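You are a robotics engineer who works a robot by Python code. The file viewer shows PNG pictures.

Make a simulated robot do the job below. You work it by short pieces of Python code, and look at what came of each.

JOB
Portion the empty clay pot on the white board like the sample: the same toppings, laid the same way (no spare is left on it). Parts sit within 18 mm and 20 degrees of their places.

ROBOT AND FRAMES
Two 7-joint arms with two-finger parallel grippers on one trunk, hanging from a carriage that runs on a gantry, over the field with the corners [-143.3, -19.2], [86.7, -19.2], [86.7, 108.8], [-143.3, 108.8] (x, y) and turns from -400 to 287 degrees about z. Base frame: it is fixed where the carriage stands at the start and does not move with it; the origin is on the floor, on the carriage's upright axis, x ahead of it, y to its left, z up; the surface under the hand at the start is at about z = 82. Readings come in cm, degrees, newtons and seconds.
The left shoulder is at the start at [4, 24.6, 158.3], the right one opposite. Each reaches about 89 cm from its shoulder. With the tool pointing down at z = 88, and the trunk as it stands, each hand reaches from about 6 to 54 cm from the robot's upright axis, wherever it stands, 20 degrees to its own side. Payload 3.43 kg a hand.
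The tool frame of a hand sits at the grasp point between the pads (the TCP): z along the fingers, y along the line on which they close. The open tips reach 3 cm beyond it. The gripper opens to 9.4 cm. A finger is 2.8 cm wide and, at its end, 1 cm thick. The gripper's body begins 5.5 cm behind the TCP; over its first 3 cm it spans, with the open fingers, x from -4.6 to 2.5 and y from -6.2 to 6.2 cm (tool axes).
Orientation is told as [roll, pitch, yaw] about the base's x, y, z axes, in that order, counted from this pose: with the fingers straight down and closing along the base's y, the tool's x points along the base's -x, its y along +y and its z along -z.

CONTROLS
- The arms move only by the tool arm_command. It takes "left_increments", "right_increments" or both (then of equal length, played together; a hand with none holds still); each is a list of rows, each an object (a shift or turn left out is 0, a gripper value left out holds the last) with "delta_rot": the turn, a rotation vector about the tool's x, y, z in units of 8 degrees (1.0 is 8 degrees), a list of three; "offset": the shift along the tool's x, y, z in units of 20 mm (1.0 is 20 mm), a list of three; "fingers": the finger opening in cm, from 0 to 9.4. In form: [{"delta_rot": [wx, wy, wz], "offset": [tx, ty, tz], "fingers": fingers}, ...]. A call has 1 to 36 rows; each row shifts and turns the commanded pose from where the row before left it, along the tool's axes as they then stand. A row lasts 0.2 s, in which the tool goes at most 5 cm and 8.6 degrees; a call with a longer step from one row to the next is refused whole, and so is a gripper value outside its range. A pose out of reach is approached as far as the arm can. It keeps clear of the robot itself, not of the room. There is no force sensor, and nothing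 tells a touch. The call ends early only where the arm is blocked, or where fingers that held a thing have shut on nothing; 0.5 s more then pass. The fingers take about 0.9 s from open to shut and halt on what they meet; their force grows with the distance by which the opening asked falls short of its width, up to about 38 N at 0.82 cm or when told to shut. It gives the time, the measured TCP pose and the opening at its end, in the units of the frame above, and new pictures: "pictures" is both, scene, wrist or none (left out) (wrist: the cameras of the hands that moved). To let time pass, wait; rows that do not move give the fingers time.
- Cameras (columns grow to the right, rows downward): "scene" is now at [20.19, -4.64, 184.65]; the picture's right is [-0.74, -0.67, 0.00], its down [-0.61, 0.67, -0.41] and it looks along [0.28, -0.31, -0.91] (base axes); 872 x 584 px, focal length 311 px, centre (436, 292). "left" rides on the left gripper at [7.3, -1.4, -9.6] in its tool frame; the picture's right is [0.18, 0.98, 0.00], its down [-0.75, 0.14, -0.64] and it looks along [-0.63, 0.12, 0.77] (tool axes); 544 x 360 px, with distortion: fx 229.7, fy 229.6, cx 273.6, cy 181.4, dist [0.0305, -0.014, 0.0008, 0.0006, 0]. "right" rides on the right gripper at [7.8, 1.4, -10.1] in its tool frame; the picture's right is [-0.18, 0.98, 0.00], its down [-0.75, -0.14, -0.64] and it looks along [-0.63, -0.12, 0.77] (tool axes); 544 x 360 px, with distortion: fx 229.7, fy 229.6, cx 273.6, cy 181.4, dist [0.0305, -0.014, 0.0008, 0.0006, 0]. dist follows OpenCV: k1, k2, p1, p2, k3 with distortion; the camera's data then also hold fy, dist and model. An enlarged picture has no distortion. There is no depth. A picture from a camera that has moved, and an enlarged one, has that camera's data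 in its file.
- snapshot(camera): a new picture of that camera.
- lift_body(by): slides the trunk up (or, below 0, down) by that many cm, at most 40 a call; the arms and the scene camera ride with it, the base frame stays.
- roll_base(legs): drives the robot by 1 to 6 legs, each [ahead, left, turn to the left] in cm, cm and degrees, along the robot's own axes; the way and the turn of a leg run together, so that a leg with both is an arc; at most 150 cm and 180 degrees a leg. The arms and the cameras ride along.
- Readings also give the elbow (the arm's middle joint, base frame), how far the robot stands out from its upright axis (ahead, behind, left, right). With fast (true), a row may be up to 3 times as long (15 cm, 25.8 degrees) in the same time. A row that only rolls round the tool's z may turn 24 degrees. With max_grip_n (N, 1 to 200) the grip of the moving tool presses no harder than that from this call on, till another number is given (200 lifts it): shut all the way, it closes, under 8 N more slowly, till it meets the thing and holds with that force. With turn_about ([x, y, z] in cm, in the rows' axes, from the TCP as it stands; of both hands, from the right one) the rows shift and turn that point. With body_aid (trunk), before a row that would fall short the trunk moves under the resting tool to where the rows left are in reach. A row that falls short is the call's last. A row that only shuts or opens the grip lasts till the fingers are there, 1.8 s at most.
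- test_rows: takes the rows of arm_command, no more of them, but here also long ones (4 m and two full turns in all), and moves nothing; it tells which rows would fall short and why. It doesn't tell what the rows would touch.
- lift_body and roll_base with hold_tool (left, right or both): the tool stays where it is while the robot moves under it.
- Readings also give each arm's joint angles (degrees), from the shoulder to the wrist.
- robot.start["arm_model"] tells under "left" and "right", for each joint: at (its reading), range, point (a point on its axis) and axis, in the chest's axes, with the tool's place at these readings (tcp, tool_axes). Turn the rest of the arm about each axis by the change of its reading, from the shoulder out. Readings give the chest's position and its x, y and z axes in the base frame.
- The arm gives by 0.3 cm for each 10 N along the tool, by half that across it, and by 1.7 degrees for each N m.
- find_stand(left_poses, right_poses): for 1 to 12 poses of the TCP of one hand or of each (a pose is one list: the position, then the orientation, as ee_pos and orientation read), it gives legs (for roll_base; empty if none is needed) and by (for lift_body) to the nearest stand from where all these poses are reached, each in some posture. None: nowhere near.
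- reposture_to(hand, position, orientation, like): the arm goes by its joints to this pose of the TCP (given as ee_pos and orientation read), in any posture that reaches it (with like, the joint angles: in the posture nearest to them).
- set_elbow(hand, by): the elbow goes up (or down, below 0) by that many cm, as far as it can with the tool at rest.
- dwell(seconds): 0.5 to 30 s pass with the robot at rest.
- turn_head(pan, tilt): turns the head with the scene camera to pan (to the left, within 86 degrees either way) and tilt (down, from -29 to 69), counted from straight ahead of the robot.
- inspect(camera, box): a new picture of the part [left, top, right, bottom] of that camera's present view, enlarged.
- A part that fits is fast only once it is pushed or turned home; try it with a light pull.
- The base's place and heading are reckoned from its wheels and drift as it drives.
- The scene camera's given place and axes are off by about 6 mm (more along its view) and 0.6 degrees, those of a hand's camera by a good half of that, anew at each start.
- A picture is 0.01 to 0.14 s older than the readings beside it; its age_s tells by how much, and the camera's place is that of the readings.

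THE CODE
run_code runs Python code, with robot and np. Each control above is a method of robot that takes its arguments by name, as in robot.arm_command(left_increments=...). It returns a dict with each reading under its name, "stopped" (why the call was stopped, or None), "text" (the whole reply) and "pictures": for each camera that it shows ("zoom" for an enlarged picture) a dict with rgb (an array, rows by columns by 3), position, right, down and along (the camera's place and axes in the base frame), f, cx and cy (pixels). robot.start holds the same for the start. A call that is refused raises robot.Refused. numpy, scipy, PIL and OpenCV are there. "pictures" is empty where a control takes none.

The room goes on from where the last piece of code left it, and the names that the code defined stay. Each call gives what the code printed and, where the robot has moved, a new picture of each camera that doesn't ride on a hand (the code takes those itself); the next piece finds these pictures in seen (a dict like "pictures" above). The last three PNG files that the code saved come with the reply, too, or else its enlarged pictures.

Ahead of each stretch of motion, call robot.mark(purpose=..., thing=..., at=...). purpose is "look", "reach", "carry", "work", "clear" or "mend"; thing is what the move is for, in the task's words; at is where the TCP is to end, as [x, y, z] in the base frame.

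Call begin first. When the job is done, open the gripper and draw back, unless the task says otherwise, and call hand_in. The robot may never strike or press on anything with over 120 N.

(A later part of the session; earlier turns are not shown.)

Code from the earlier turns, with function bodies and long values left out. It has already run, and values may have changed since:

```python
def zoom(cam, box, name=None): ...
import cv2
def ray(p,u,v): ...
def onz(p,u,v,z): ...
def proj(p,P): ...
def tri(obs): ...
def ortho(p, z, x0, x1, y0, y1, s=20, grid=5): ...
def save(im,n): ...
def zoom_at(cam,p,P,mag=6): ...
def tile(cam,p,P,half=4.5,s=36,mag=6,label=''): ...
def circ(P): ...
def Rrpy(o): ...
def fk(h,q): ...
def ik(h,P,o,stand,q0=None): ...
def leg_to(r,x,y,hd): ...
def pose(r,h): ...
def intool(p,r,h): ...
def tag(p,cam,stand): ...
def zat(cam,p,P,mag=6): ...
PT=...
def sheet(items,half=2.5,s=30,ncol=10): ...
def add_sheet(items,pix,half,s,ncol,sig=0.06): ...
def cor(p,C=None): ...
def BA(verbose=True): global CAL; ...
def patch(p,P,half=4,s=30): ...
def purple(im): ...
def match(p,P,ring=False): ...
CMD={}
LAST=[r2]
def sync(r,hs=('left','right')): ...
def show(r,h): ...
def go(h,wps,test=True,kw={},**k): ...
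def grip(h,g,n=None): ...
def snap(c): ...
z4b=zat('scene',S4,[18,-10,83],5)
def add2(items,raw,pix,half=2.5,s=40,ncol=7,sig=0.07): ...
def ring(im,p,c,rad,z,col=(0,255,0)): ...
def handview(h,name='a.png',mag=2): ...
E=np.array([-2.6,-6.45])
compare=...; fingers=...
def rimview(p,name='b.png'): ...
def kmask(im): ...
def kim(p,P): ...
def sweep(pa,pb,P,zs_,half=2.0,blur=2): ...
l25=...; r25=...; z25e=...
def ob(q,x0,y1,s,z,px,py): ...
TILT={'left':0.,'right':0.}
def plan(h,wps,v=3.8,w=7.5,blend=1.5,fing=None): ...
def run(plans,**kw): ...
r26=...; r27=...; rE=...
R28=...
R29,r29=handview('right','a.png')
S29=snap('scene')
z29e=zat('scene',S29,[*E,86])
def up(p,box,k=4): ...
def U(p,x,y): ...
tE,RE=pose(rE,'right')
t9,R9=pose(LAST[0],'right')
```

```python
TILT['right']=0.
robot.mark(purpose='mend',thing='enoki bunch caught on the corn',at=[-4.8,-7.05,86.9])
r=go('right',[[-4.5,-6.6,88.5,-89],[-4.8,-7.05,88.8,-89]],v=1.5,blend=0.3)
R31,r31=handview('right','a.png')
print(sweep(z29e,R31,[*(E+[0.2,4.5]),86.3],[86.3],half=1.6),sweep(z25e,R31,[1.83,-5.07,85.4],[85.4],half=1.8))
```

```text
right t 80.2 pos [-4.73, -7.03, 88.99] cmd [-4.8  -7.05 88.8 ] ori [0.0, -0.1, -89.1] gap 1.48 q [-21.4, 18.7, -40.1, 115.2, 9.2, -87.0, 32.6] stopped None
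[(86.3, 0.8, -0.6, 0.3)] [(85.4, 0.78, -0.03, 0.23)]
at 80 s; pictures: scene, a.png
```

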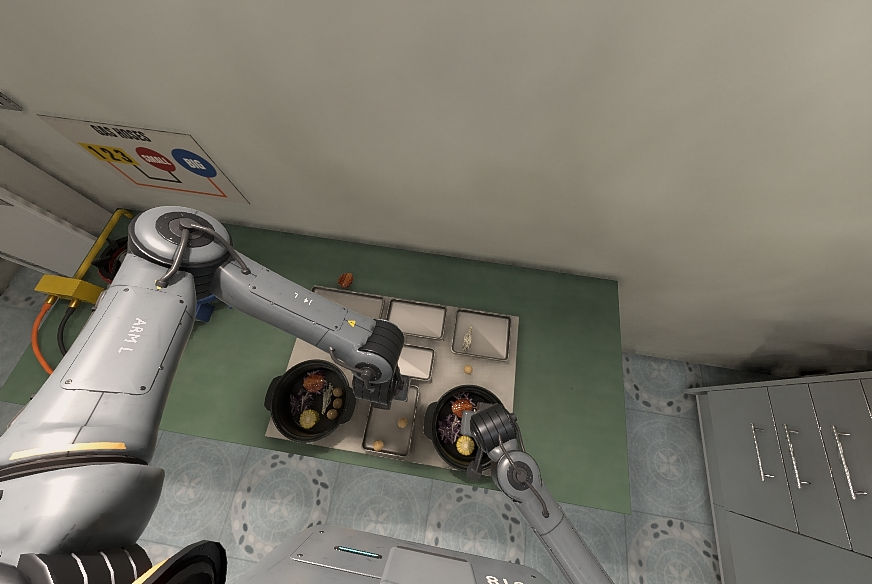

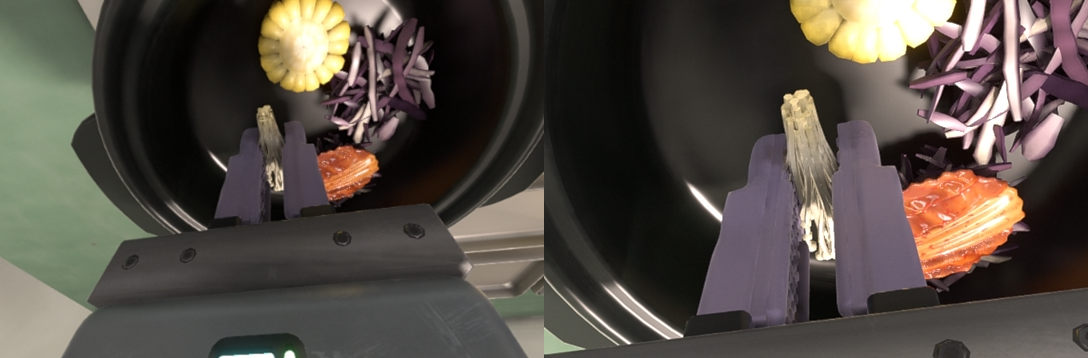

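```python
L31=snap('left');l31=zat('left',L31,[-4.7,-6.5,87],4.5)
im=l31['rgb'].copy();t1,R1=pose(r,'right')
for P in ([3.1,0,0.65],[2.73,0,1.5],[-2.87,-0.76,2.5],[-3.3,-0.85,3.05],[1.33,1.7,3],[-1.33,1.7,3]):
    u,v=proj(cor(l31),t1+R1@np.array(P));cv2.circle(im,(int(round(u)),int(round(v))),2,(0,255,0),-1)
save(cv2.resize(im,None,fx=2,fy=2,interpolation=cv2.INTER_CUBIC),'a.png')
S31=snap('scene');z31e=zat('scene',S31,[*E,86]);compare(z31e,z=86.3)
```

```text
at 80 s; pictures: a.png, b.png
```

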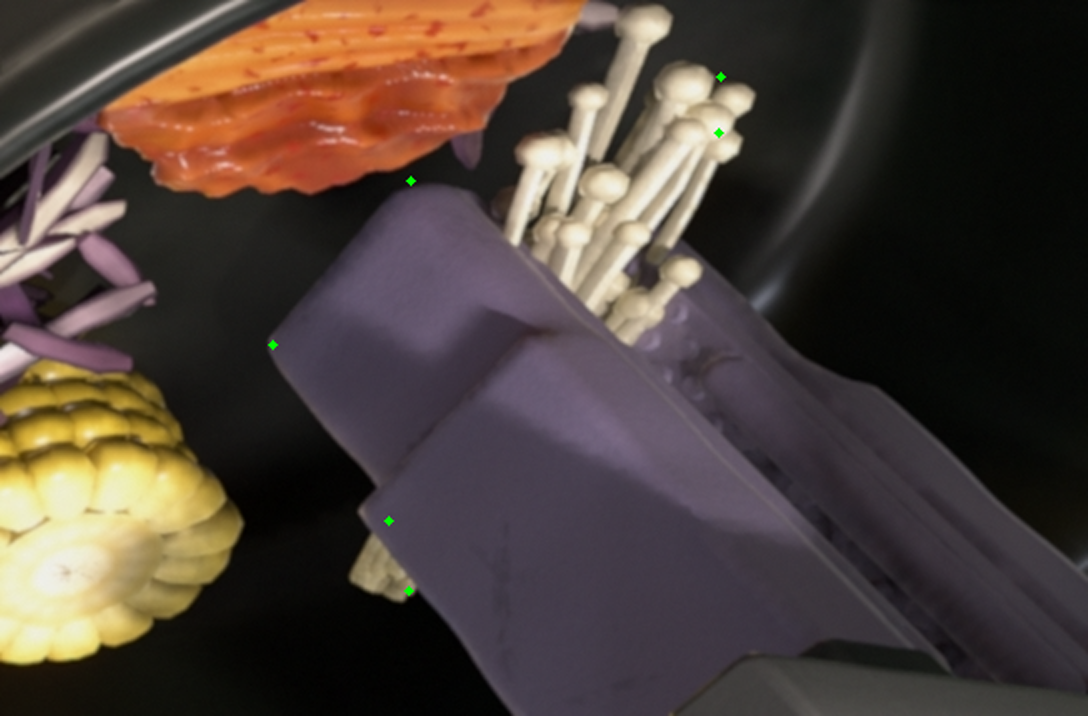

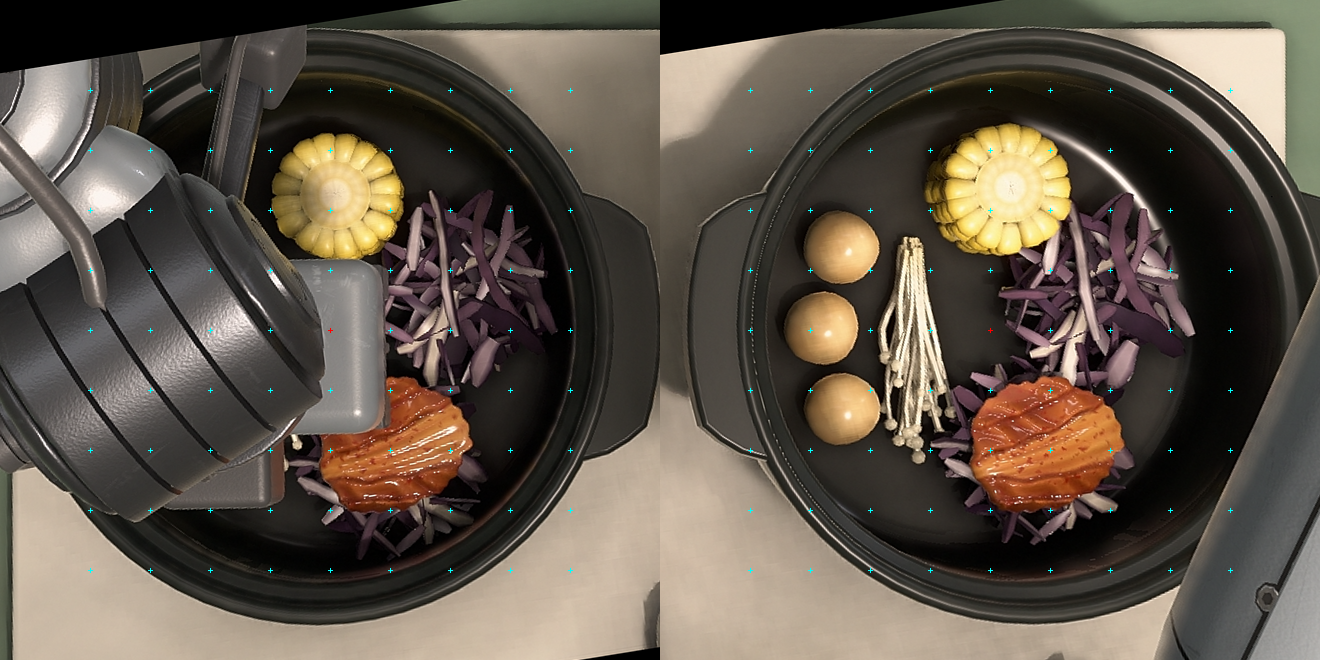

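```python
robot.mark(purpose='carry',thing='enoki bunch',at=[-4.8,-7.05,86.85])
r=go('right',[[-4.8,-7.05,86.8,-89]],v=1.0)
R32,r32=handview('right','a.png');l32=zat('left',L31,[-4.7,-6.5,86],4)
if r['right_ee_pos'][2]<87.2:
    robot.mark(purpose='clear',thing='enoki bunch',at=[-4.8,-7.05,96])
    r=grip('right',2.05)
    R33,r33=handview('right','b.png');l33=zat('left',L31,[-4.7,-6.5,86],4)
    save(np.hstack([l32['rgb'],l33['rgb']]),'c.png')
```

```text
right t 81.3 pos [-4.68, -7.12, 87.16] cmd [-4.8  -7.05 86.8 ] ori [0.0, 0.0, -89.0] gap 1.48 q [-21.4, 17.6, -39.5, 111.9, 8.9, -84.3, 31.9] stopped None
right t 82.3 pos [-4.66, -7.15, 87.16] cmd [-4.8  -7.05 86.8 ] ori [0.0, 0.0, -88.9] gap 2.05 q [-21.4, 17.5, -39.4, 111.8, 8.9, -84.4, 31.8] stopped None
at 82 s; pictures: scene, a.png, b.png, c.png
```

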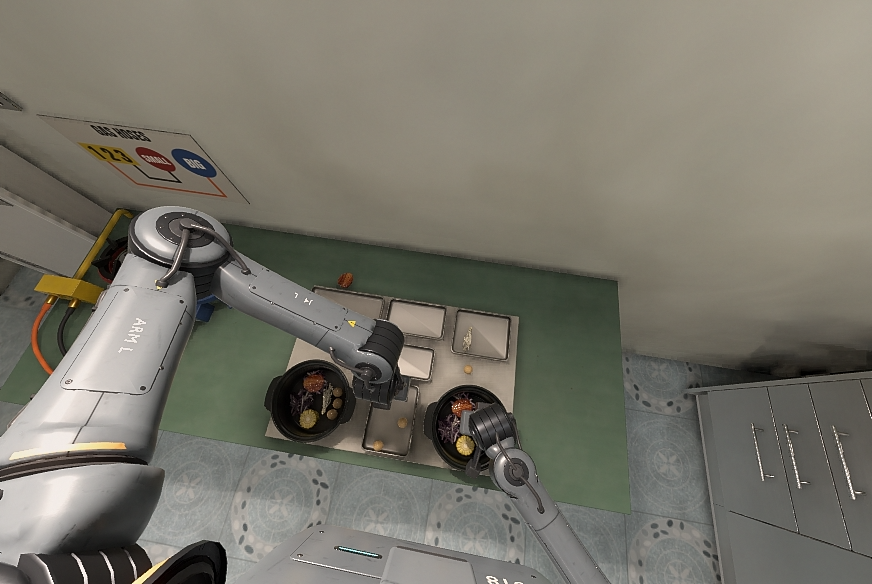

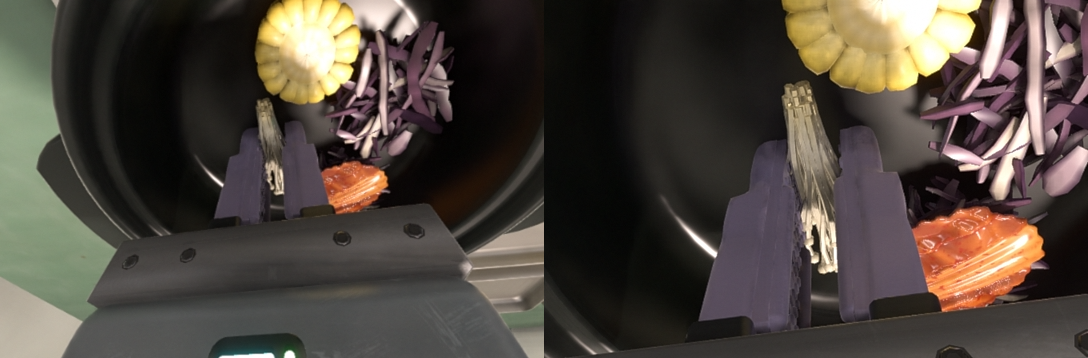

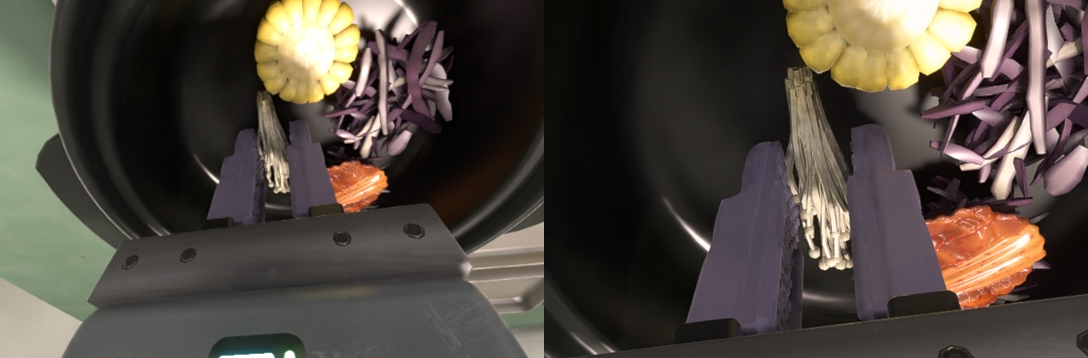

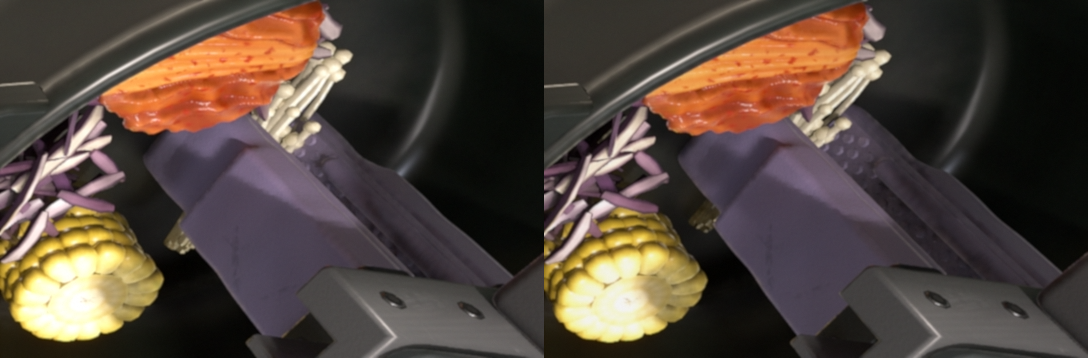

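```python
l33b=zat('left',L31,[-4.7,-7.3,84.4],6);r33b=zat('right',R33,[-4.7,-7,84.4],3)
save(cv2.resize(l33b['rgb'],None,fx=2,fy=2,interpolation=cv2.INTER_CUBIC),'a.png')
save(np.hstack([ortho(cor(q),84.3,-7.5,-1.5,-12.5,-2,s=70,grid=1) for q in (l33b,r33b)]),'b.png')
print(cor(l33b)['position'],cor(r33b)['position'])
print('corn',tri([(cor(l33),627-544,300),(cor(R33),313,49)]),'root',tri([(cor(l33),161,217),(cor(r33),255,78)]))
```

```text
[ 18.69 -19.47 105.79] [-3.48  0.59 97.03]
corn (array([-2.32, -1.67, 86.41]), [0.07, 0.07]) root (array([-4.81, -3.86, 84.38]), [0.03, 0.03])
at 82 s; pictures: a.png, b.png
```

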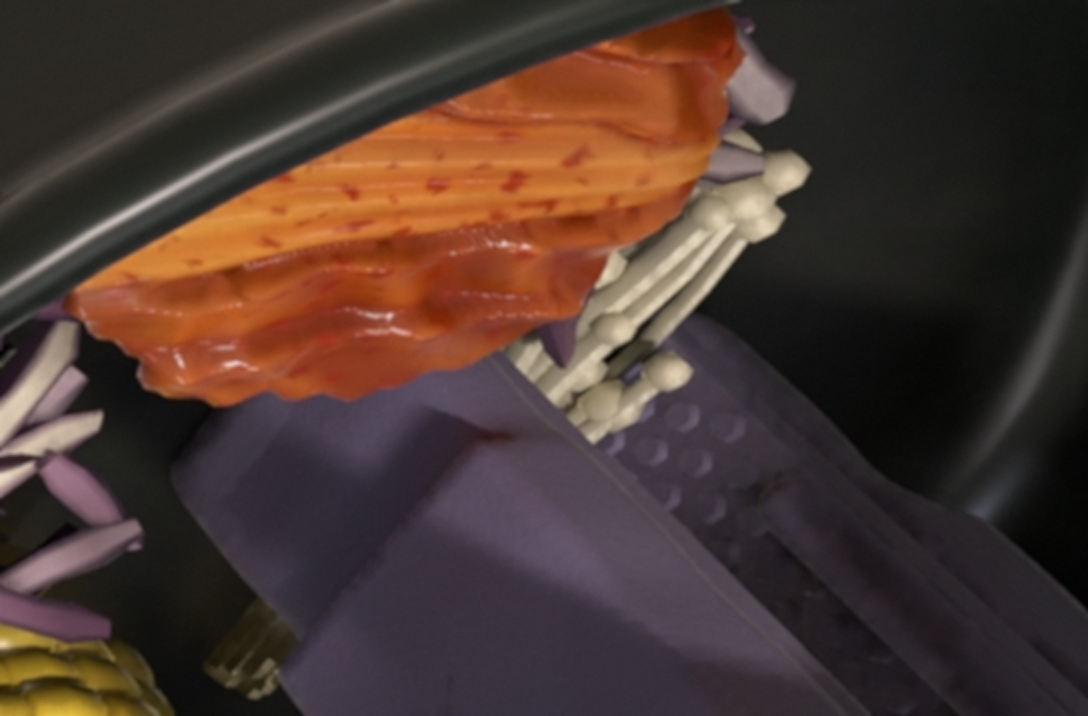

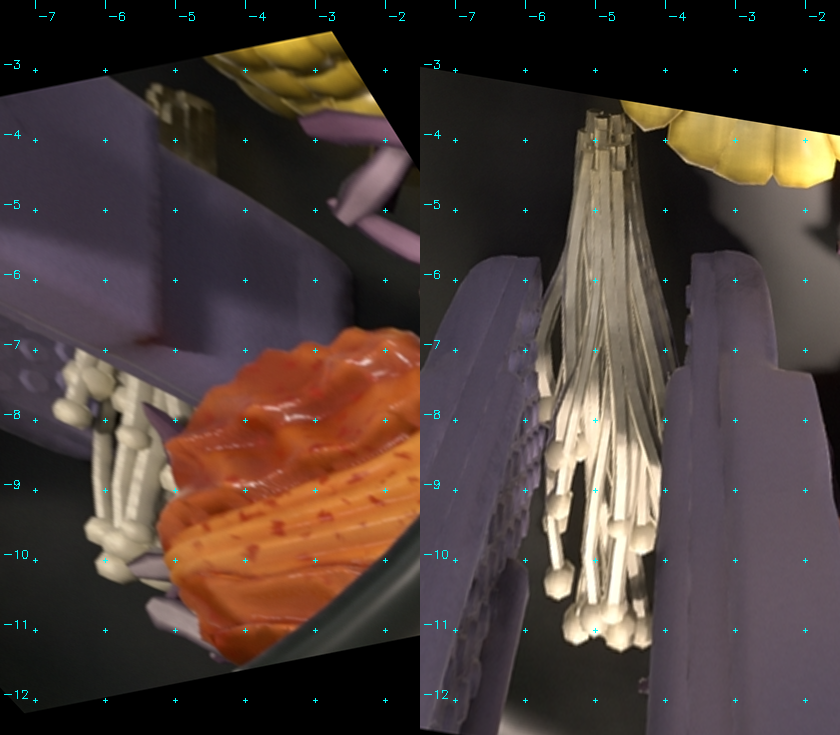

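```python
from scipy.optimize import differential_evolution
RB=1.22
eno=[(np.array([-2.1+0.1*s,2.6-7.0*s]),0.75 if s<0.6 else 1.1) for s in np.linspace(0,1,15)]
def clear(Q,c,e,others,op=0.2,sh=0.,lean=0.):
    t=np.array([np.cos(c),np.sin(c)]);n=np.array([-t[1],t[0]]);C=Q+e*n
    lo=-(RB+0.97+max(op-sh,0));hi=RB+0.97+max(op+sh,0);out={}
    out['walltip']=7.5-max(np.linalg.norm(C+a*t+b*n) for a in(lo,hi) for b in(-1.3,1.3))
    out['wall']=7.9+lean-max(np.linalg.norm(C+a*t+b*n) for a in(lo-.48,hi+.48) for b in(-1.4,1.4))
    def d(P,rad):
        a=(P-C)@t;b=(P-C)@n
        return min(np.hypot(max(l-a,0,a-h),max(abs(b)-1.38,0)) for l,h in((lo,-RB),(RB,hi)))-rad
    out['eno']=min(min(d(P,rd),np.linalg.norm(P-Q)-rd-RB+0.1) for P,rd in eno);out['corn']=d(np.array([0.23,4.6]),2.15)
    for i,P in enumerate(others): out['b%d'%i]=min(d(P,RB),np.linalg.norm(P-Q)-2*RB)
    return out
def best(T,others,m=0.25,emax=0.5):
    def f(x):
        cl=clear(T+x[:2],x[2],x[3],others,sh=x[4]);return np.linalg.norm(x[:2])+20*sum(max(0,m-v) for v in cl.values())+0.1*abs(x[3])
    s=differential_evolution(f,[(-1.5,1.5),(-1.5,1.5),(0,np.pi),(-emax,emax),(-0.1,0.1)],seed=1,maxiter=70,popsize=14,tol=1e-3,polish=False)
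    x=s.x;print(T,'->',T+x[:2],'err %.2f c %.0f e %.2f sh %.2f'%(np.linalg.norm(x[:2]),np.degrees(x[2]),x[3],x[4]),{k:round(float(v),2) for k,v in clear(T+x[:2],x[2],x[3],others,sh=x[4]).items()});return T+x[:2]
TP,TM,TN=np.array([-4.5,2.8]),np.array([-5.2,0.05]),np.array([-4.5,-2.7])
print('middle first');M=best(TM,[]);best(TP,[M]);best(TN,[M])
print('outer first');P_=best(TP+[0,0.15],[]);N_=best(TN-[0,0.15],[]);best(TM,[P_,N_],m=0.08)
print(onz(cor(l25),456/1.6,333/1.6,84.05),tri([(cor(l25),456/1.6,333/1.6),(cor(z4b),*proj(cor(z4b),PT['ball2']))]))
```

```text
middle first
[-5.2   0.05] -> [-5.2   0.05] err 0.00 c 87 e 0.00 sh -0.03 {'walltip': 0.49, 'wall': 0.6, 'eno': 0.79, 'corn': 2.38}
[-4.5  2.8] -> [-4.43  3.02] err 0.23 c 74 e -0.41 sh 0.10 {'walltip': 0.21, 'wall': 0.25, 'eno': 0.25, 'corn': 0.12, 'b0': -0.45}
[-4.5 -2.7] -> [-3.59 -2.18] err 1.05 c 67 e -0.50 sh 0.07 {'walltip': 0.91, 'wall': 0.84, 'eno': -0.75, 'corn': 3.13, 'b0': 0.25}
outer first
[-4.5   2.95] -> [-4.5   2.95] err 0.00 c 63 e -0.01 sh -0.07 {'walltip': 0.25, 'wall': 0.36, 'eno': 0.26, 'corn': 0.3}
[-4.5  -2.85] -> [-4.6 -1.7] err 1.15 c 86 e 0.06 sh 0.10 {'walltip': 0.25, 'wall': 0.28, 'eno': 0.25, 'corn': 2.99}
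[-5.2   0.05] -> [-4.93  0.47] err 0.50 c 180 e 0.40 sh -0.10 {'walltip': 0.15, 'wall': 0.06, 'eno': -0.39, 'corn': 1.98, 'b0': 0.08, 'b1': -0.24}
[ 16.74 -11.08  84.05] (array([ 16.84, -11.45,  85.02]), [0.01, 0.01])
at 82 s; pictures: none, as the robot has not moved
```

```python
robot.mark(purpose='clear',thing='enoki bunch',at=[-29,-10,98])
p=plan('right',[[-4.75,-7.1,97,-89],[-29,-10,98,-89]],blend=1.3,fing=(95,9.4))
t=robot.test_rows(right_increments=p[0])['text'];print(t)
if t.startswith('every'):
    r=run({'right':p})
    S34=snap('scene');z34e=zat('scene',S34,[*E,86]);compare(z34e,z=84.4)
    L34=snap('left');l34=zat('left',L34,[-4.7,-6.8,84.4],4);save(cv2.resize((255*(l34['rgb']/255.)**0.7).astype(np.uint8),None,fx=2,fy=2,interpolation=cv2.INTER_CUBIC),'a.png')
```

```text
every row is in reach
right t 85.1 pos [-29.07, -10.14, 98.15] cmd [-29. -10.  98.] ori [0.3, 0.0, -89.1] gap 9.4 q [-28.6, -2.1, 12.6, 129.4, 22.2, -101.9, -35.6] stopped None
at 85 s; pictures: scene, b.png, a.png
```

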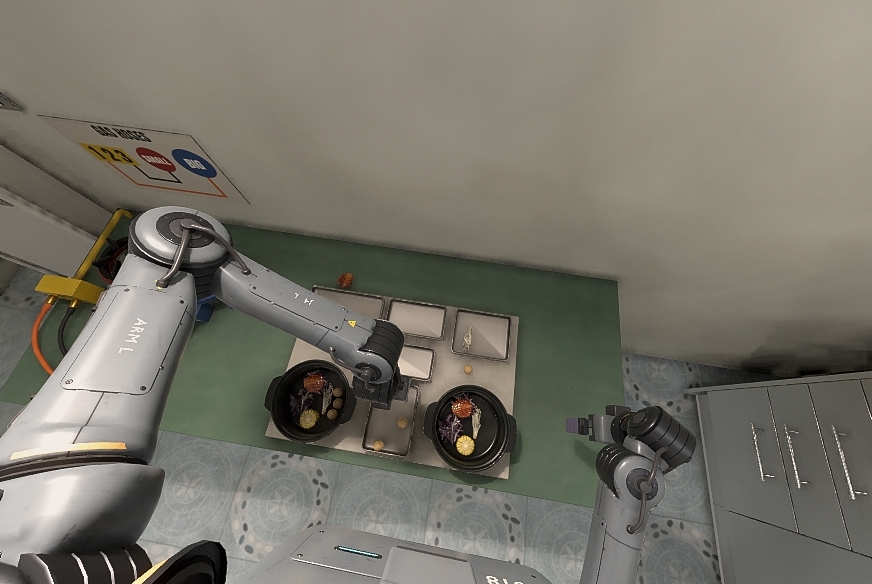

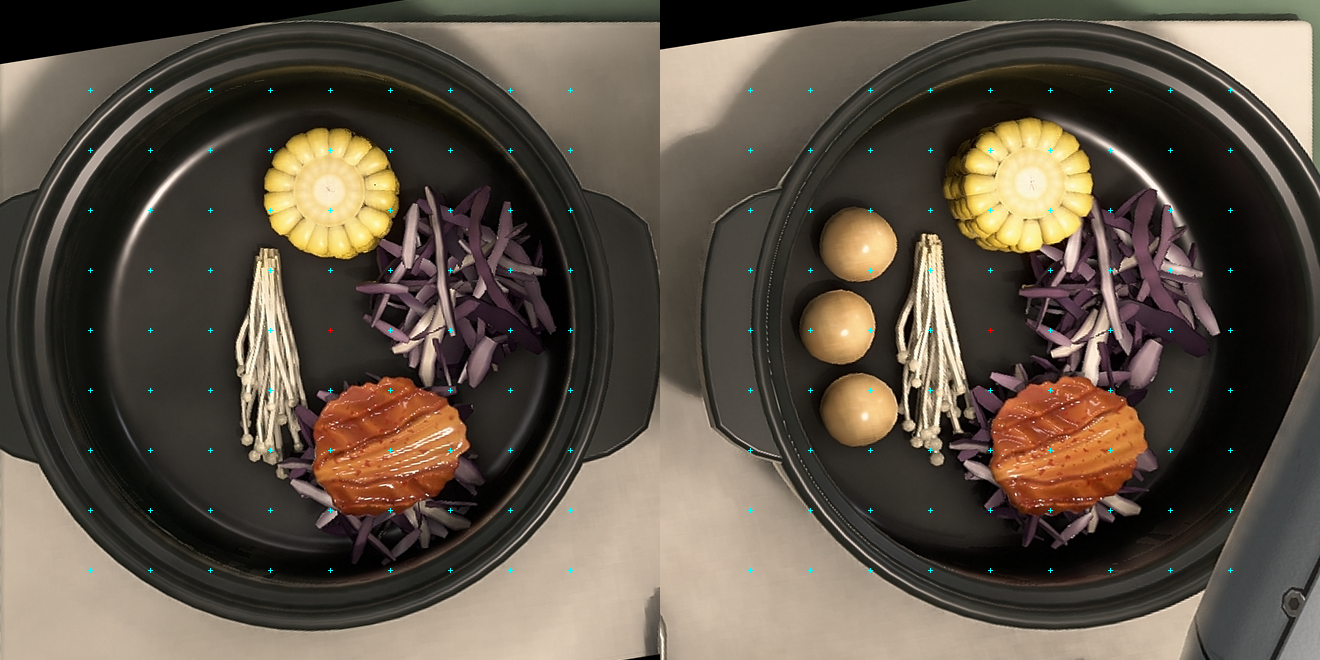

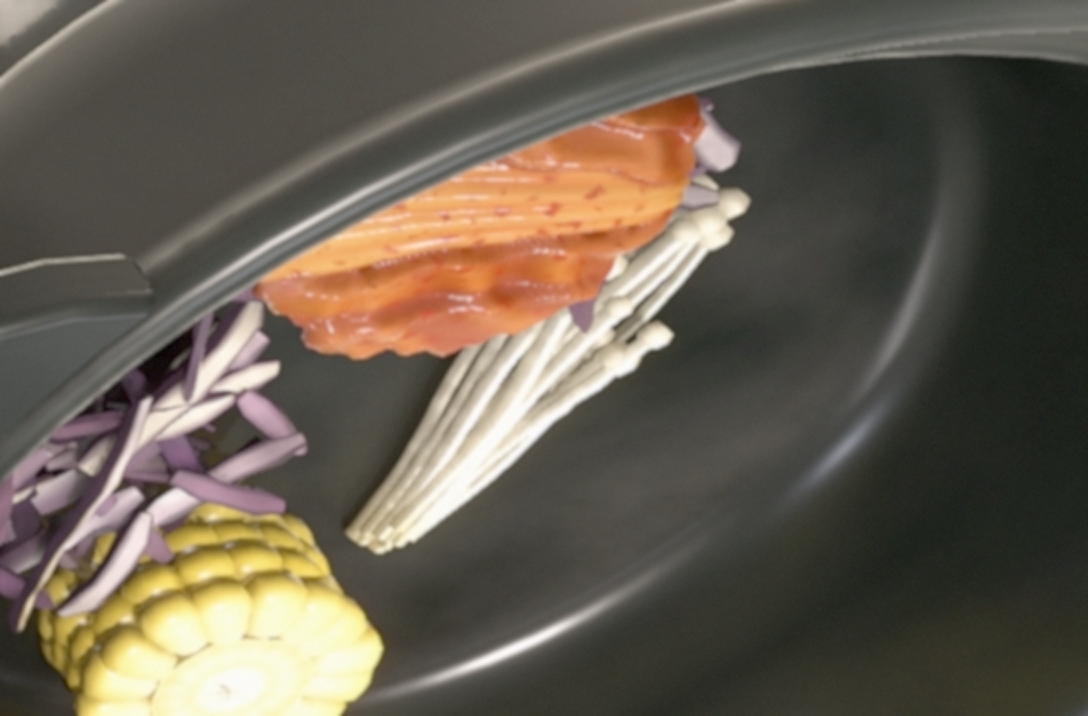

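```python
EL=E+[-0.26,0.22]
robot.mark(purpose='reach',thing='first ball',at=[16.8,-11.2,86.6])
r=go('left',[[16.85,-11.22,86.7,-270]],v=3)
r=grip('left',0,8);rB=r
L35,l35=handview('left','a.png',3)
Q0=EL+[-4.95,-1.6]
p=plan('left',[[16.85,-11.22,96.5,-270],[Q0[0]+0.08,Q0[1]-0.12,95,-178]],blend=1.4)
print(robot.test_rows(left_increments=p[0]+[{'offset':[0,0,2]}]*2+[{'delta_rot':[0,0,-1]}]*3)['text'],len(p[0]));print(p[3][:8])
```

```text
left t 86.6 pos [16.8, -11.05, 86.74] cmd [ 16.85 -11.22  86.7 ] ori [-0.1, 0.0, 90.2] gap 4.2 q [64.2, 23.5, -125.3, 106.2, -50.6, -34.6, -11.0] stopped None
left t 88.5 pos [16.79, -11.05, 86.7] cmd [ 16.85 -11.22  86.7 ] ori [-0.1, 0.0, 90.2] gap 2.16 q [64.2, 23.4, -125.3, 106.1, -50.5, -34.6, -11.1] stopped None
every row is in reach 17
[[  16.85  -11.22   88.2  -270.      0.  ]
 [  16.85  -11.22   91.21 -270.      0.  ]
 [  16.8   -11.21   94.87 -269.81    0.  ]
 [  15.65  -11.06   96.39 -265.52    0.  ]
 [  13.69  -10.8    96.31 -258.17    0.  ]
 [  11.71  -10.54   96.19 -250.74    0.  ]
 [   9.72  -10.27   96.07 -243.32    0.  ]
 [   7.74  -10.01   95.94 -235.9     0.  ]]
at 89 s; pictures: scene, a.png
```

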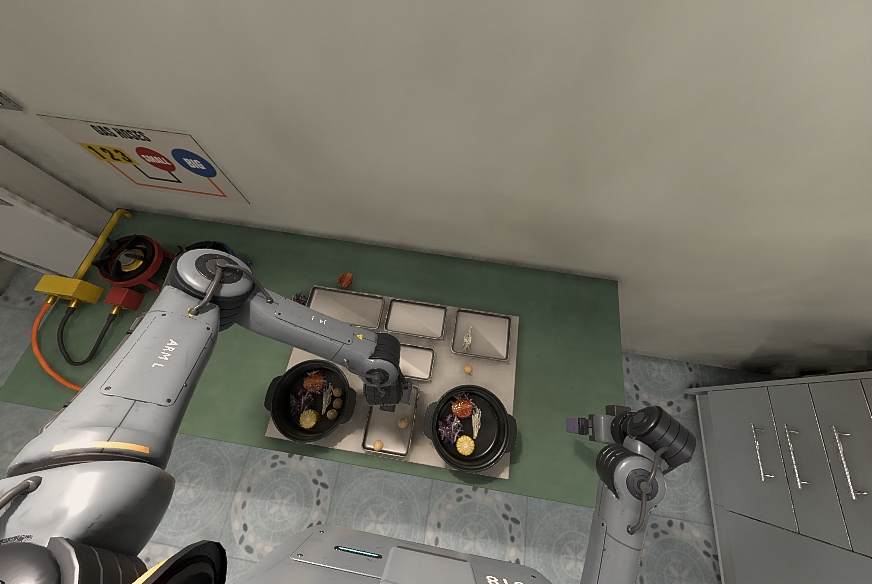

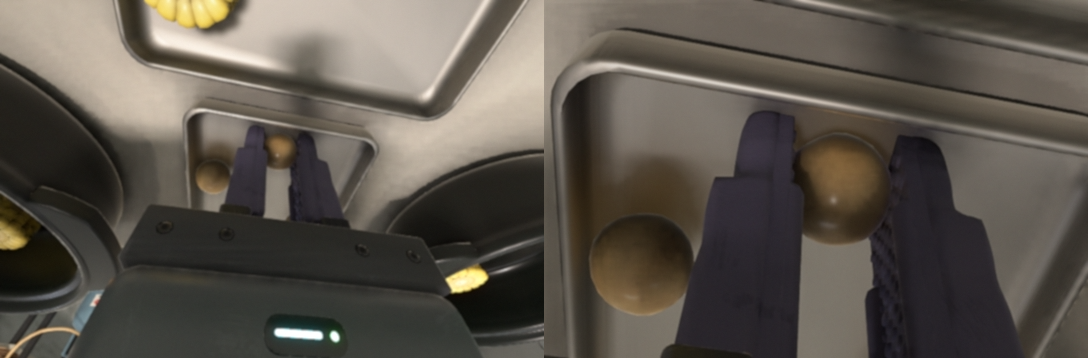

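```python
def inhand(z,r,u,v,dpx):
    t_,R_=pose(r,'left');o,d=ray(cor(z),u,v);_,d1=ray(cor(z),u,v-dpx/2);_,d2=ray(cor(z),u,v+dpx/2)
    L=1.21/np.sin(np.arccos(d1@d2)/2);print('ball in tool',R_.T@(o+d*L-t_),'dir',R_.T@d)
inhand(l35,r,295,188,112);inhand(l35,r,641-544,264,103)
r=run({'left':p})
L36=snap('left');l36=zat('left',L36,[Q0[0],Q0[1],87],2.2)
im=l36['rgb'].copy();fingers(im,l36,[*Q0,87.4],-178,2.2);fingers(im,l36,[*(EL+[-4.55,-2.5]),87.4],-172,2.8,(255,0,0));ring(im,l36,EL,7.5,84.3,(0,255,255));ring(im,l36,EL,9.43,90)
save(cv2.resize((255*(im/255.)**0.7).astype(np.uint8),None,fx=2,fy=2,interpolation=cv2.INTER_CUBIC),'a.png');rimview(L36)
print('eno',sweep(z34e,l36,[E[0]-2,E[1]-1.5,84.7],[84.4,84.7,85.0],half=2.0));print('corn',sweep(z34e,L36,[*(E+[0.23,4.6]),86.3],[86.3],half=2.3))
```

```text
ball in tool [0.33 0.14 2.51] dir [-0.52  0.13  0.85]
ball in tool [-2.53 -4.03  2.37] dir [-0.64 -0.14  0.76]
left t 92.4 pos [-7.52, -8.09, 94.75] cmd [-7.73 -7.95 95.  ] ori [-0.1, -0.1, -178.2] gap 2.15 q [63.0, -14.6, -110.8, 87.2, -75.0, -25.3, 106.0] stopped None
eno [(84.4, 0.93, -0.37, 0.03), (84.7, 0.93, -0.33, 0.07), (85.0, 0.93, -0.27, 0.1)]
corn [(86.3, 0.89, -0.47, 0.13)]
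at 92 s; pictures: scene, a.png, b.png
```

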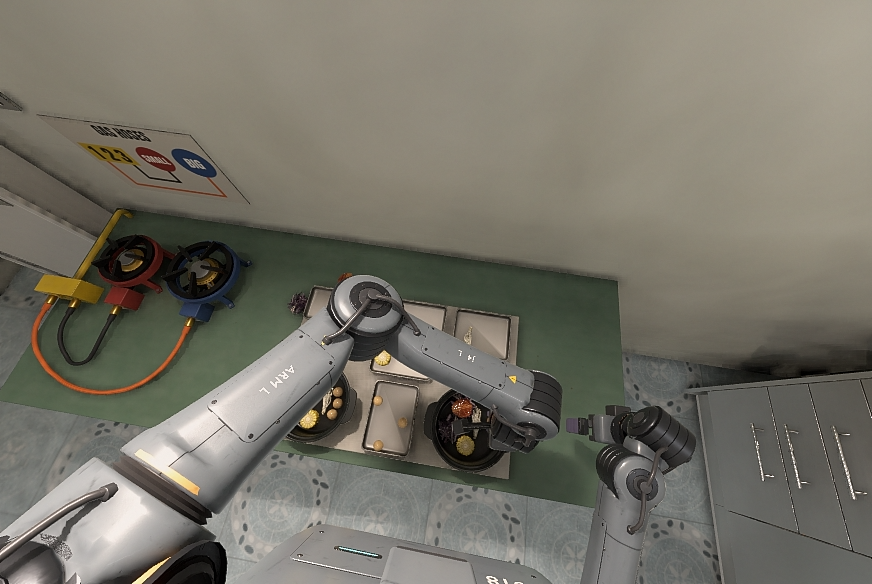

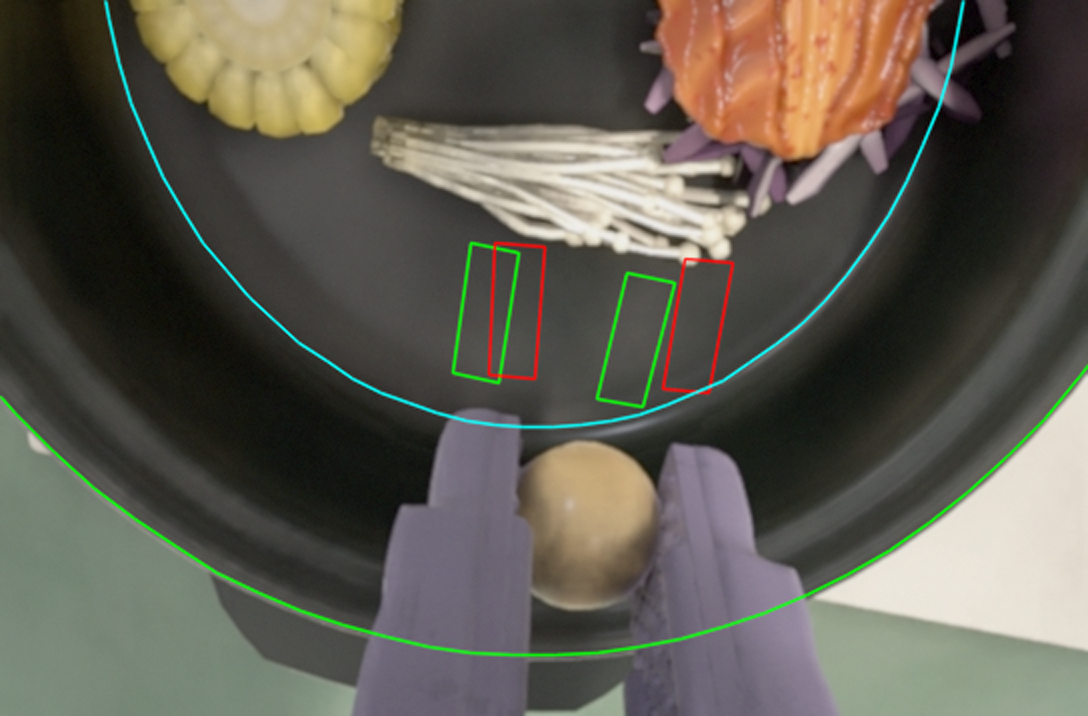

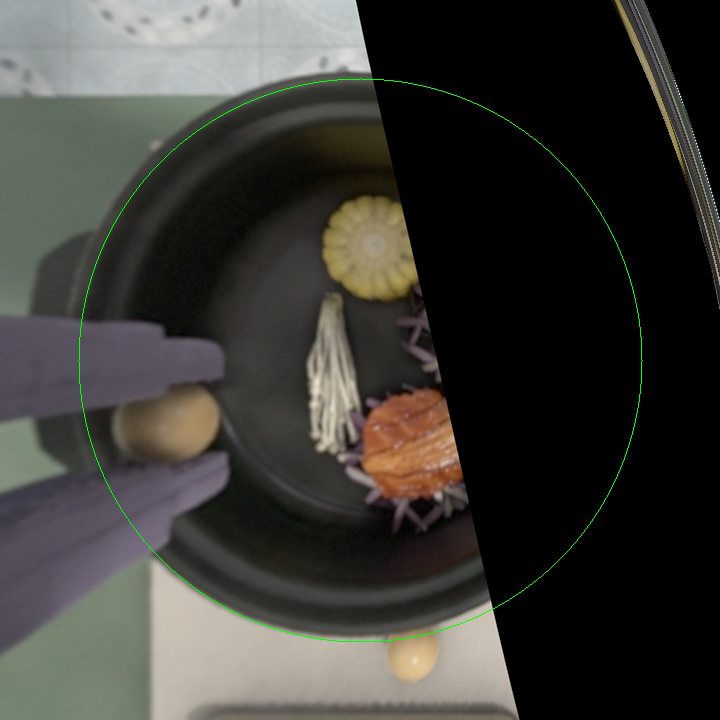

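```python
robot.mark(purpose='carry',thing='first ball',at=[-7.52,-8.72,87.35])
p=plan('left',[[-7.75,-8.0,88.2,-177],[-7.54,-8.72,87.35,-172]],v=1.7,blend=0.4)
t=robot.test_rows(left_increments=p[0])['text'];print(t)
if t.startswith('every'):
    r=run({'left':p})
    L37,l37=handview('left','a.png',2.2)
    print('eno',sweep(z34e,L37,[E[0]-2,E[1]-1.5,84.7],[84.4,84.7,85.0],half=1.5))
```

```text
every row is in reach
left t 94.2 pos [-7.49, -8.62, 87.28] cmd [-7.54 -8.72 87.35] ori [-0.3, 0.1, -172.3] gap 2.15 q [56.2, -15.4, -117.0, 74.3, -64.9, -26.5, 100.2] stopped None
eno [(84.4, 0.75, -0.47, 0.0), (84.7, 0.76, -0.4, 0.07), (85.0, 0.76, -0.3, 0.07)]
at 94 s; pictures: scene, a.png
```

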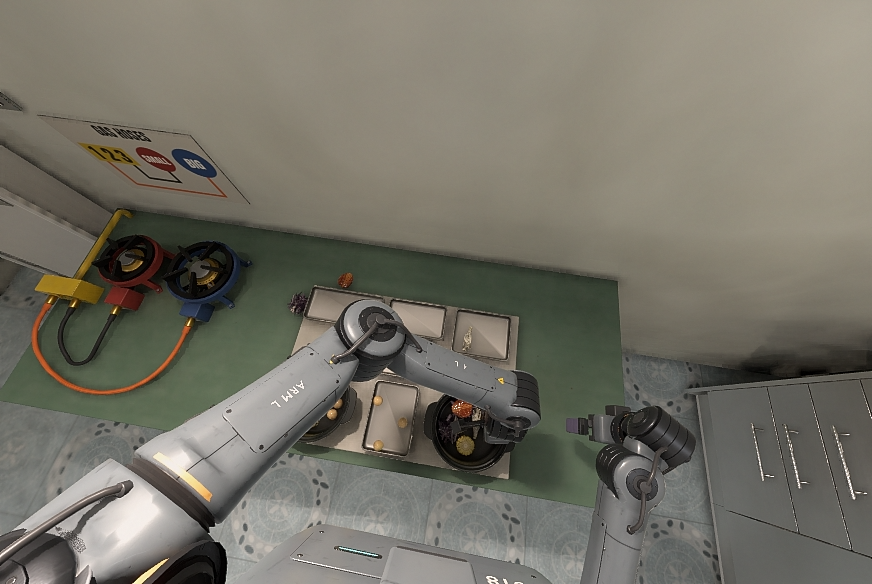

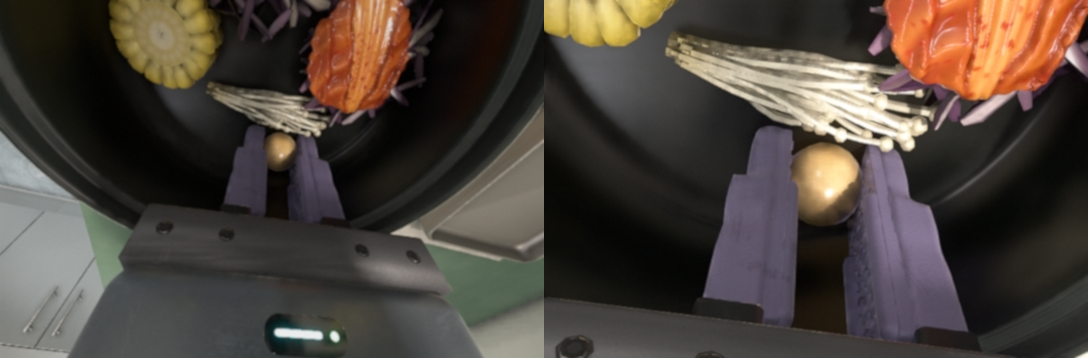

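```python
robot.mark(purpose='clear',thing='first ball',at=[-7.54,-8.72,96])
r=grip('left',2.75)
L38,l38=handview('left','a.png',2.2)
l38b=zat('left',L38,CMD['left'][0]-[0,0,2.5],5);save(l38b['rgb'],'b.png')
```

```text
left t 94.7 pos [-7.49, -8.62, 87.28] cmd [-7.54 -8.72 87.35] ori [-0.3, 0.1, -172.3] gap 2.73 q [56.2, -15.4, -116.9, 74.3, -64.8, -26.5, 100.2] stopped None
at 95 s; pictures: scene, a.png, b.png
```

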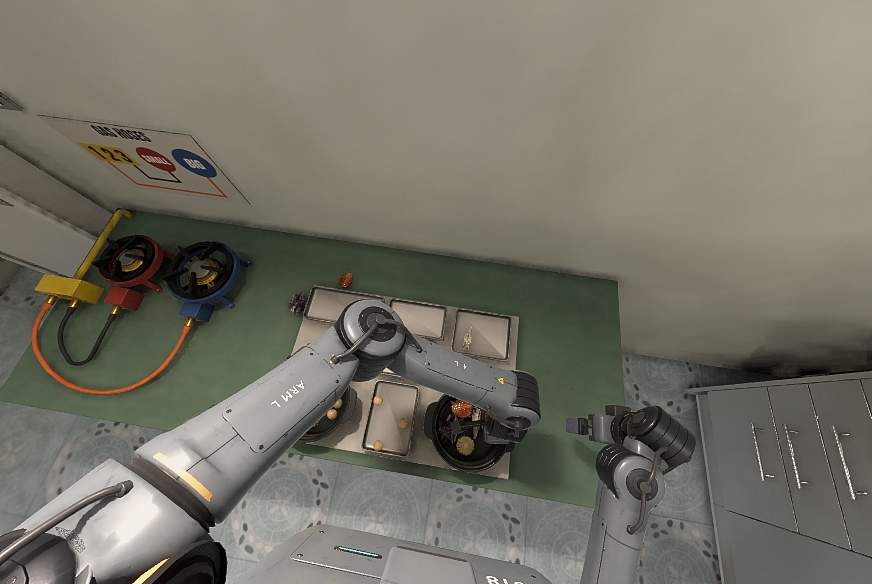

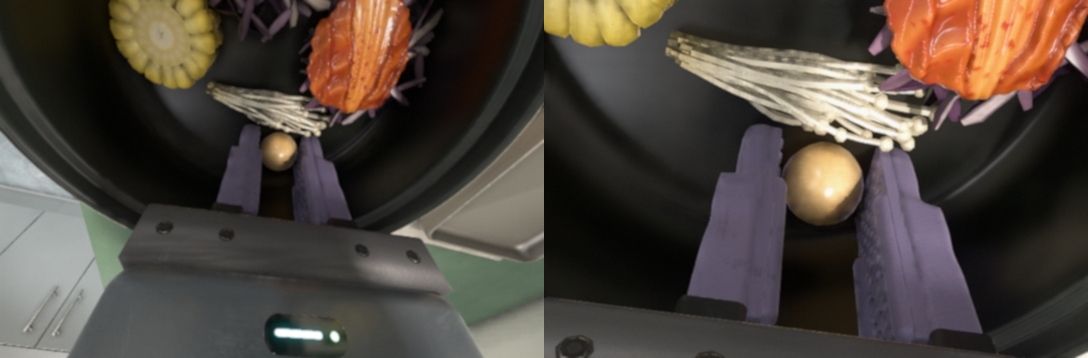

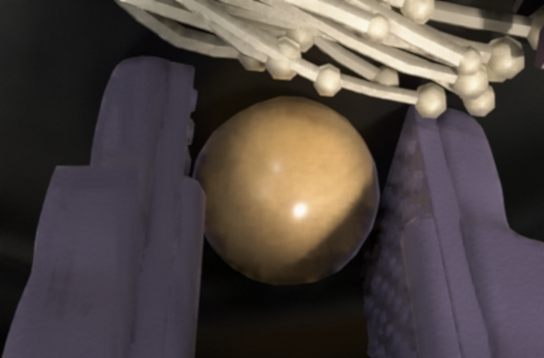

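```python
robot.mark(purpose='reach',thing='second ball',at=[13.6,-4.3,86.7])
p=plan('left',[[-7.54,-8.72,96.5,-172],[13.6,-4.4,95,-186]],fing=(94,4.2),blend=1.2,v=3.0)
t=robot.test_rows(left_increments=p[0]+[{'offset':[0,0,2]}]*2)['text'];print(t)
if t.startswith('every'):
    r=run({'left':p})
    S39=snap('scene');z39e=zat('scene',S39,[*E,86]);compare(z39e,z=84.75)
    L39=snap('left');l39=zat('left',L39,[13.6,-4.3,84.2],3);im=l39['rgb'].copy();fingers(im,l39,[13.6,-4.3,86.7],-186,4.2);ring(im,l39,[13.6,-4.3],1.22,84.2)
    save(cv2.resize(im,None,fx=2,fy=2,interpolation=cv2.INTER_CUBIC),'a.png')
```

```text
every row is in reach
left t 97.7 pos [13.54, -4.43, 94.75] cmd [13.6 -4.4 95. ] ori [0.0, 0.0, 174.2] gap 4.24 q [71.4, 13.0, -126.6, 123.5, -64.2, -37.0, 102.9] stopped None
at 98 s; pictures: scene, b.png, a.png
```

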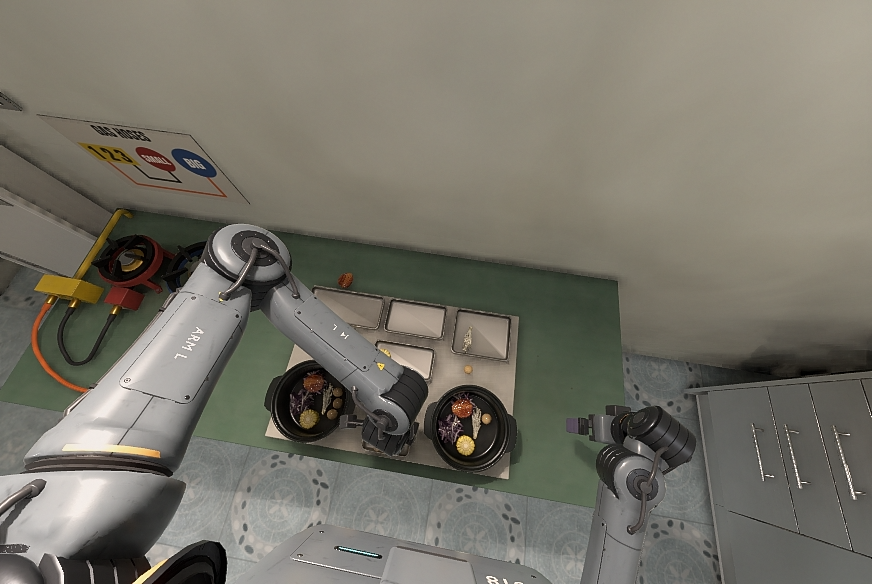

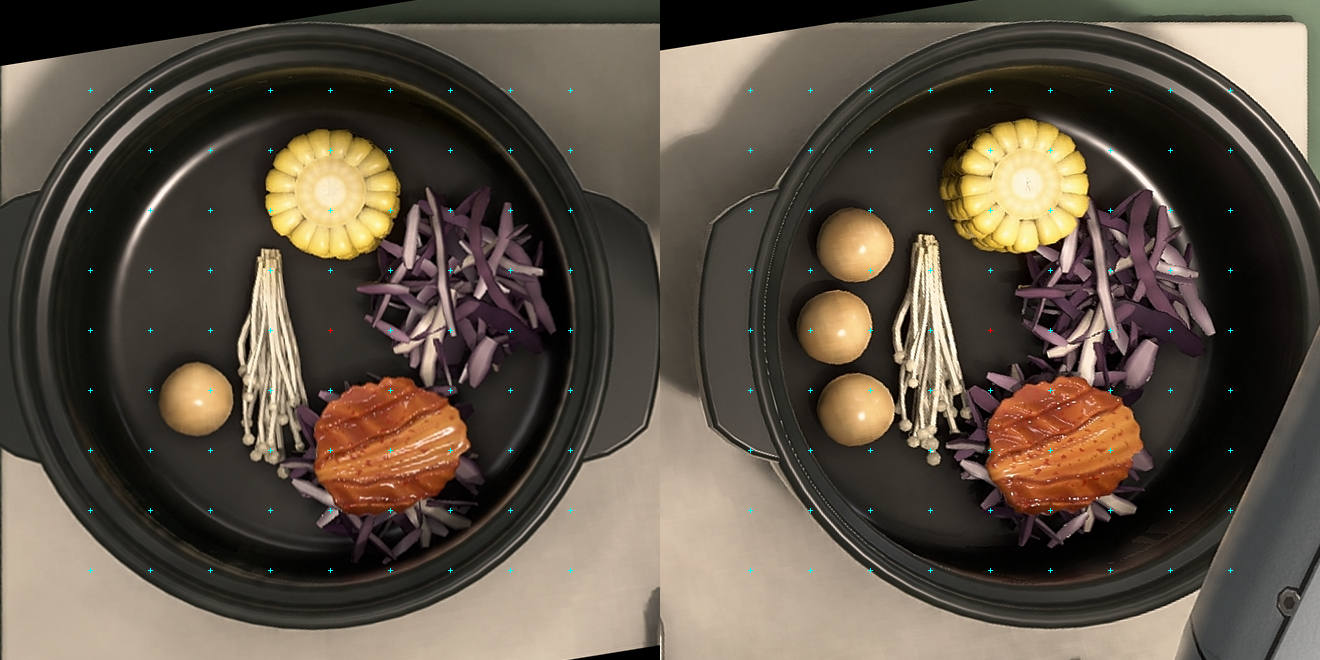

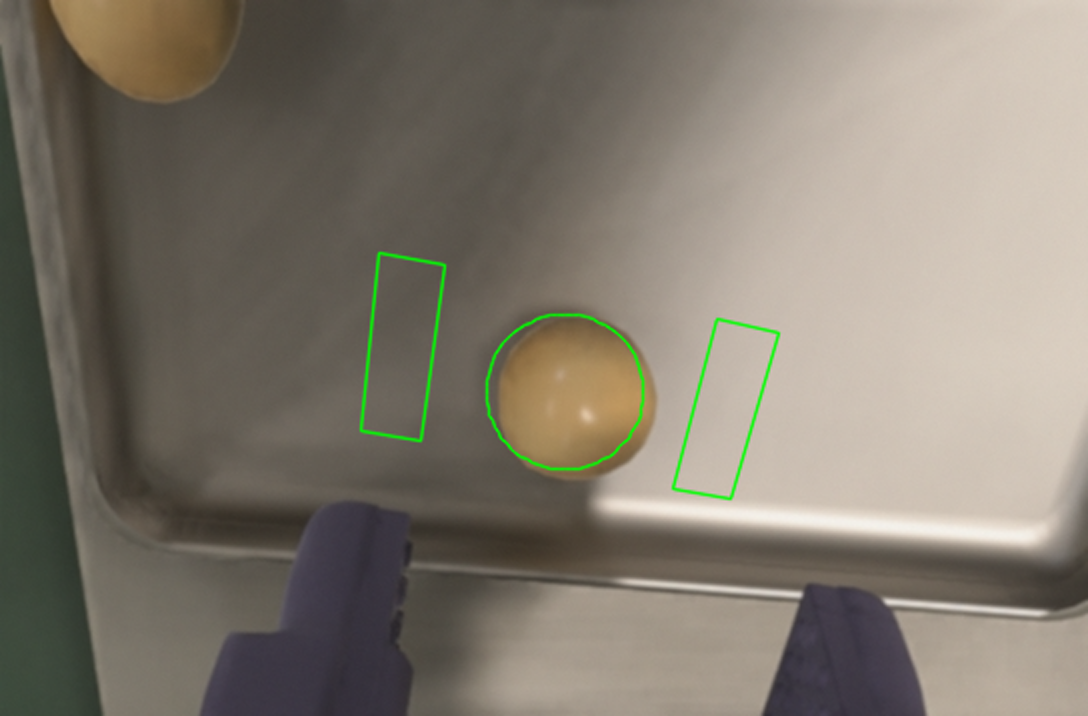

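```python
r=go('left',[[13.55,-4.52,86.75,-186]],v=3)
r=grip('left',0,8);rB=r
L40,l40=handview('left','c.png',3)
assert 1.9<r['left_finger_gap']<2.5
EL=np.array([-2.88,-6.3]);Q=EL+[-4.45,3.05];Q0=EL+[-4.5,2.7]
robot.mark(purpose='carry',thing='second ball',at=[*Q,87.3])
p=plan('left',[[13.55,-4.52,96.5,-186],[*Q0,94.9,-204]],blend=1.3,v=3.3)
t=robot.test_rows(left_increments=p[0]+[{'offset':[0,0,2]}]*2)['text'];print(t)
if t.startswith('every'):
    r=run({'left':p})
    L41=snap('left');l41=zat('left',L41,[Q0[0],Q0[1],87],2.2)
    im=l41['rgb'].copy();fingers(im,l41,[*Q0,87.3],-204,2.2);fingers(im,l41,[*Q,87.3],-205,2.8,(255,0,0));ring(im,l41,EL,7.5,84.3,(0,255,255));ring(im,l41,EL,9.43,90);ring(im,l41,EL+[0.2,4.6],2.1,84.3,(255,255,0))
    save(cv2.resize((255*(im/255.)**0.7).astype(np.uint8),None,fx=2,fy=2,interpolation=cv2.INTER_CUBIC),'a.png')
    print('eno',sweep(z39e,L41,[E[0]-2,E[1]-1.5,84.7],[84.7],half=2.0));print('corn',sweep(z39e,L41,[*(E+[0.23,4.6]),86.3],[86.3],half=2.3))
```

```text
left t 99.2 pos [13.57, -4.51, 86.64] cmd [13.55 -4.52 86.75] ori [0.0, 0.0, 174.2] gap 4.24 q [59.6, 16.4, -126.7, 109.0, -54.3, -41.6, 83.9] stopped None
left t 101.3 pos [13.57, -4.48, 86.67] cmd [13.55 -4.52 86.75] ori [0.0, 0.0, 174.2] gap 2.13 q [59.7, 16.4, -126.8, 109.1, -54.3, -41.6, 83.9] stopped None
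every row is in reach
left t 104.2 pos [-7.41, -3.53, 94.89] cmd [-7.38 -3.6  94.9 ] ori [-0.1, -0.1, 156.0] gap 2.13 q [65.0, -18.6, -116.6, 92.2, -72.6, -24.2, 89.4] stopped None
eno [(84.7, 0.93, -0.27, 0.27)]
corn [(86.3, 0.98, -0.23, 0.33)]
at 104 s; pictures: scene, c.png, a.png
```

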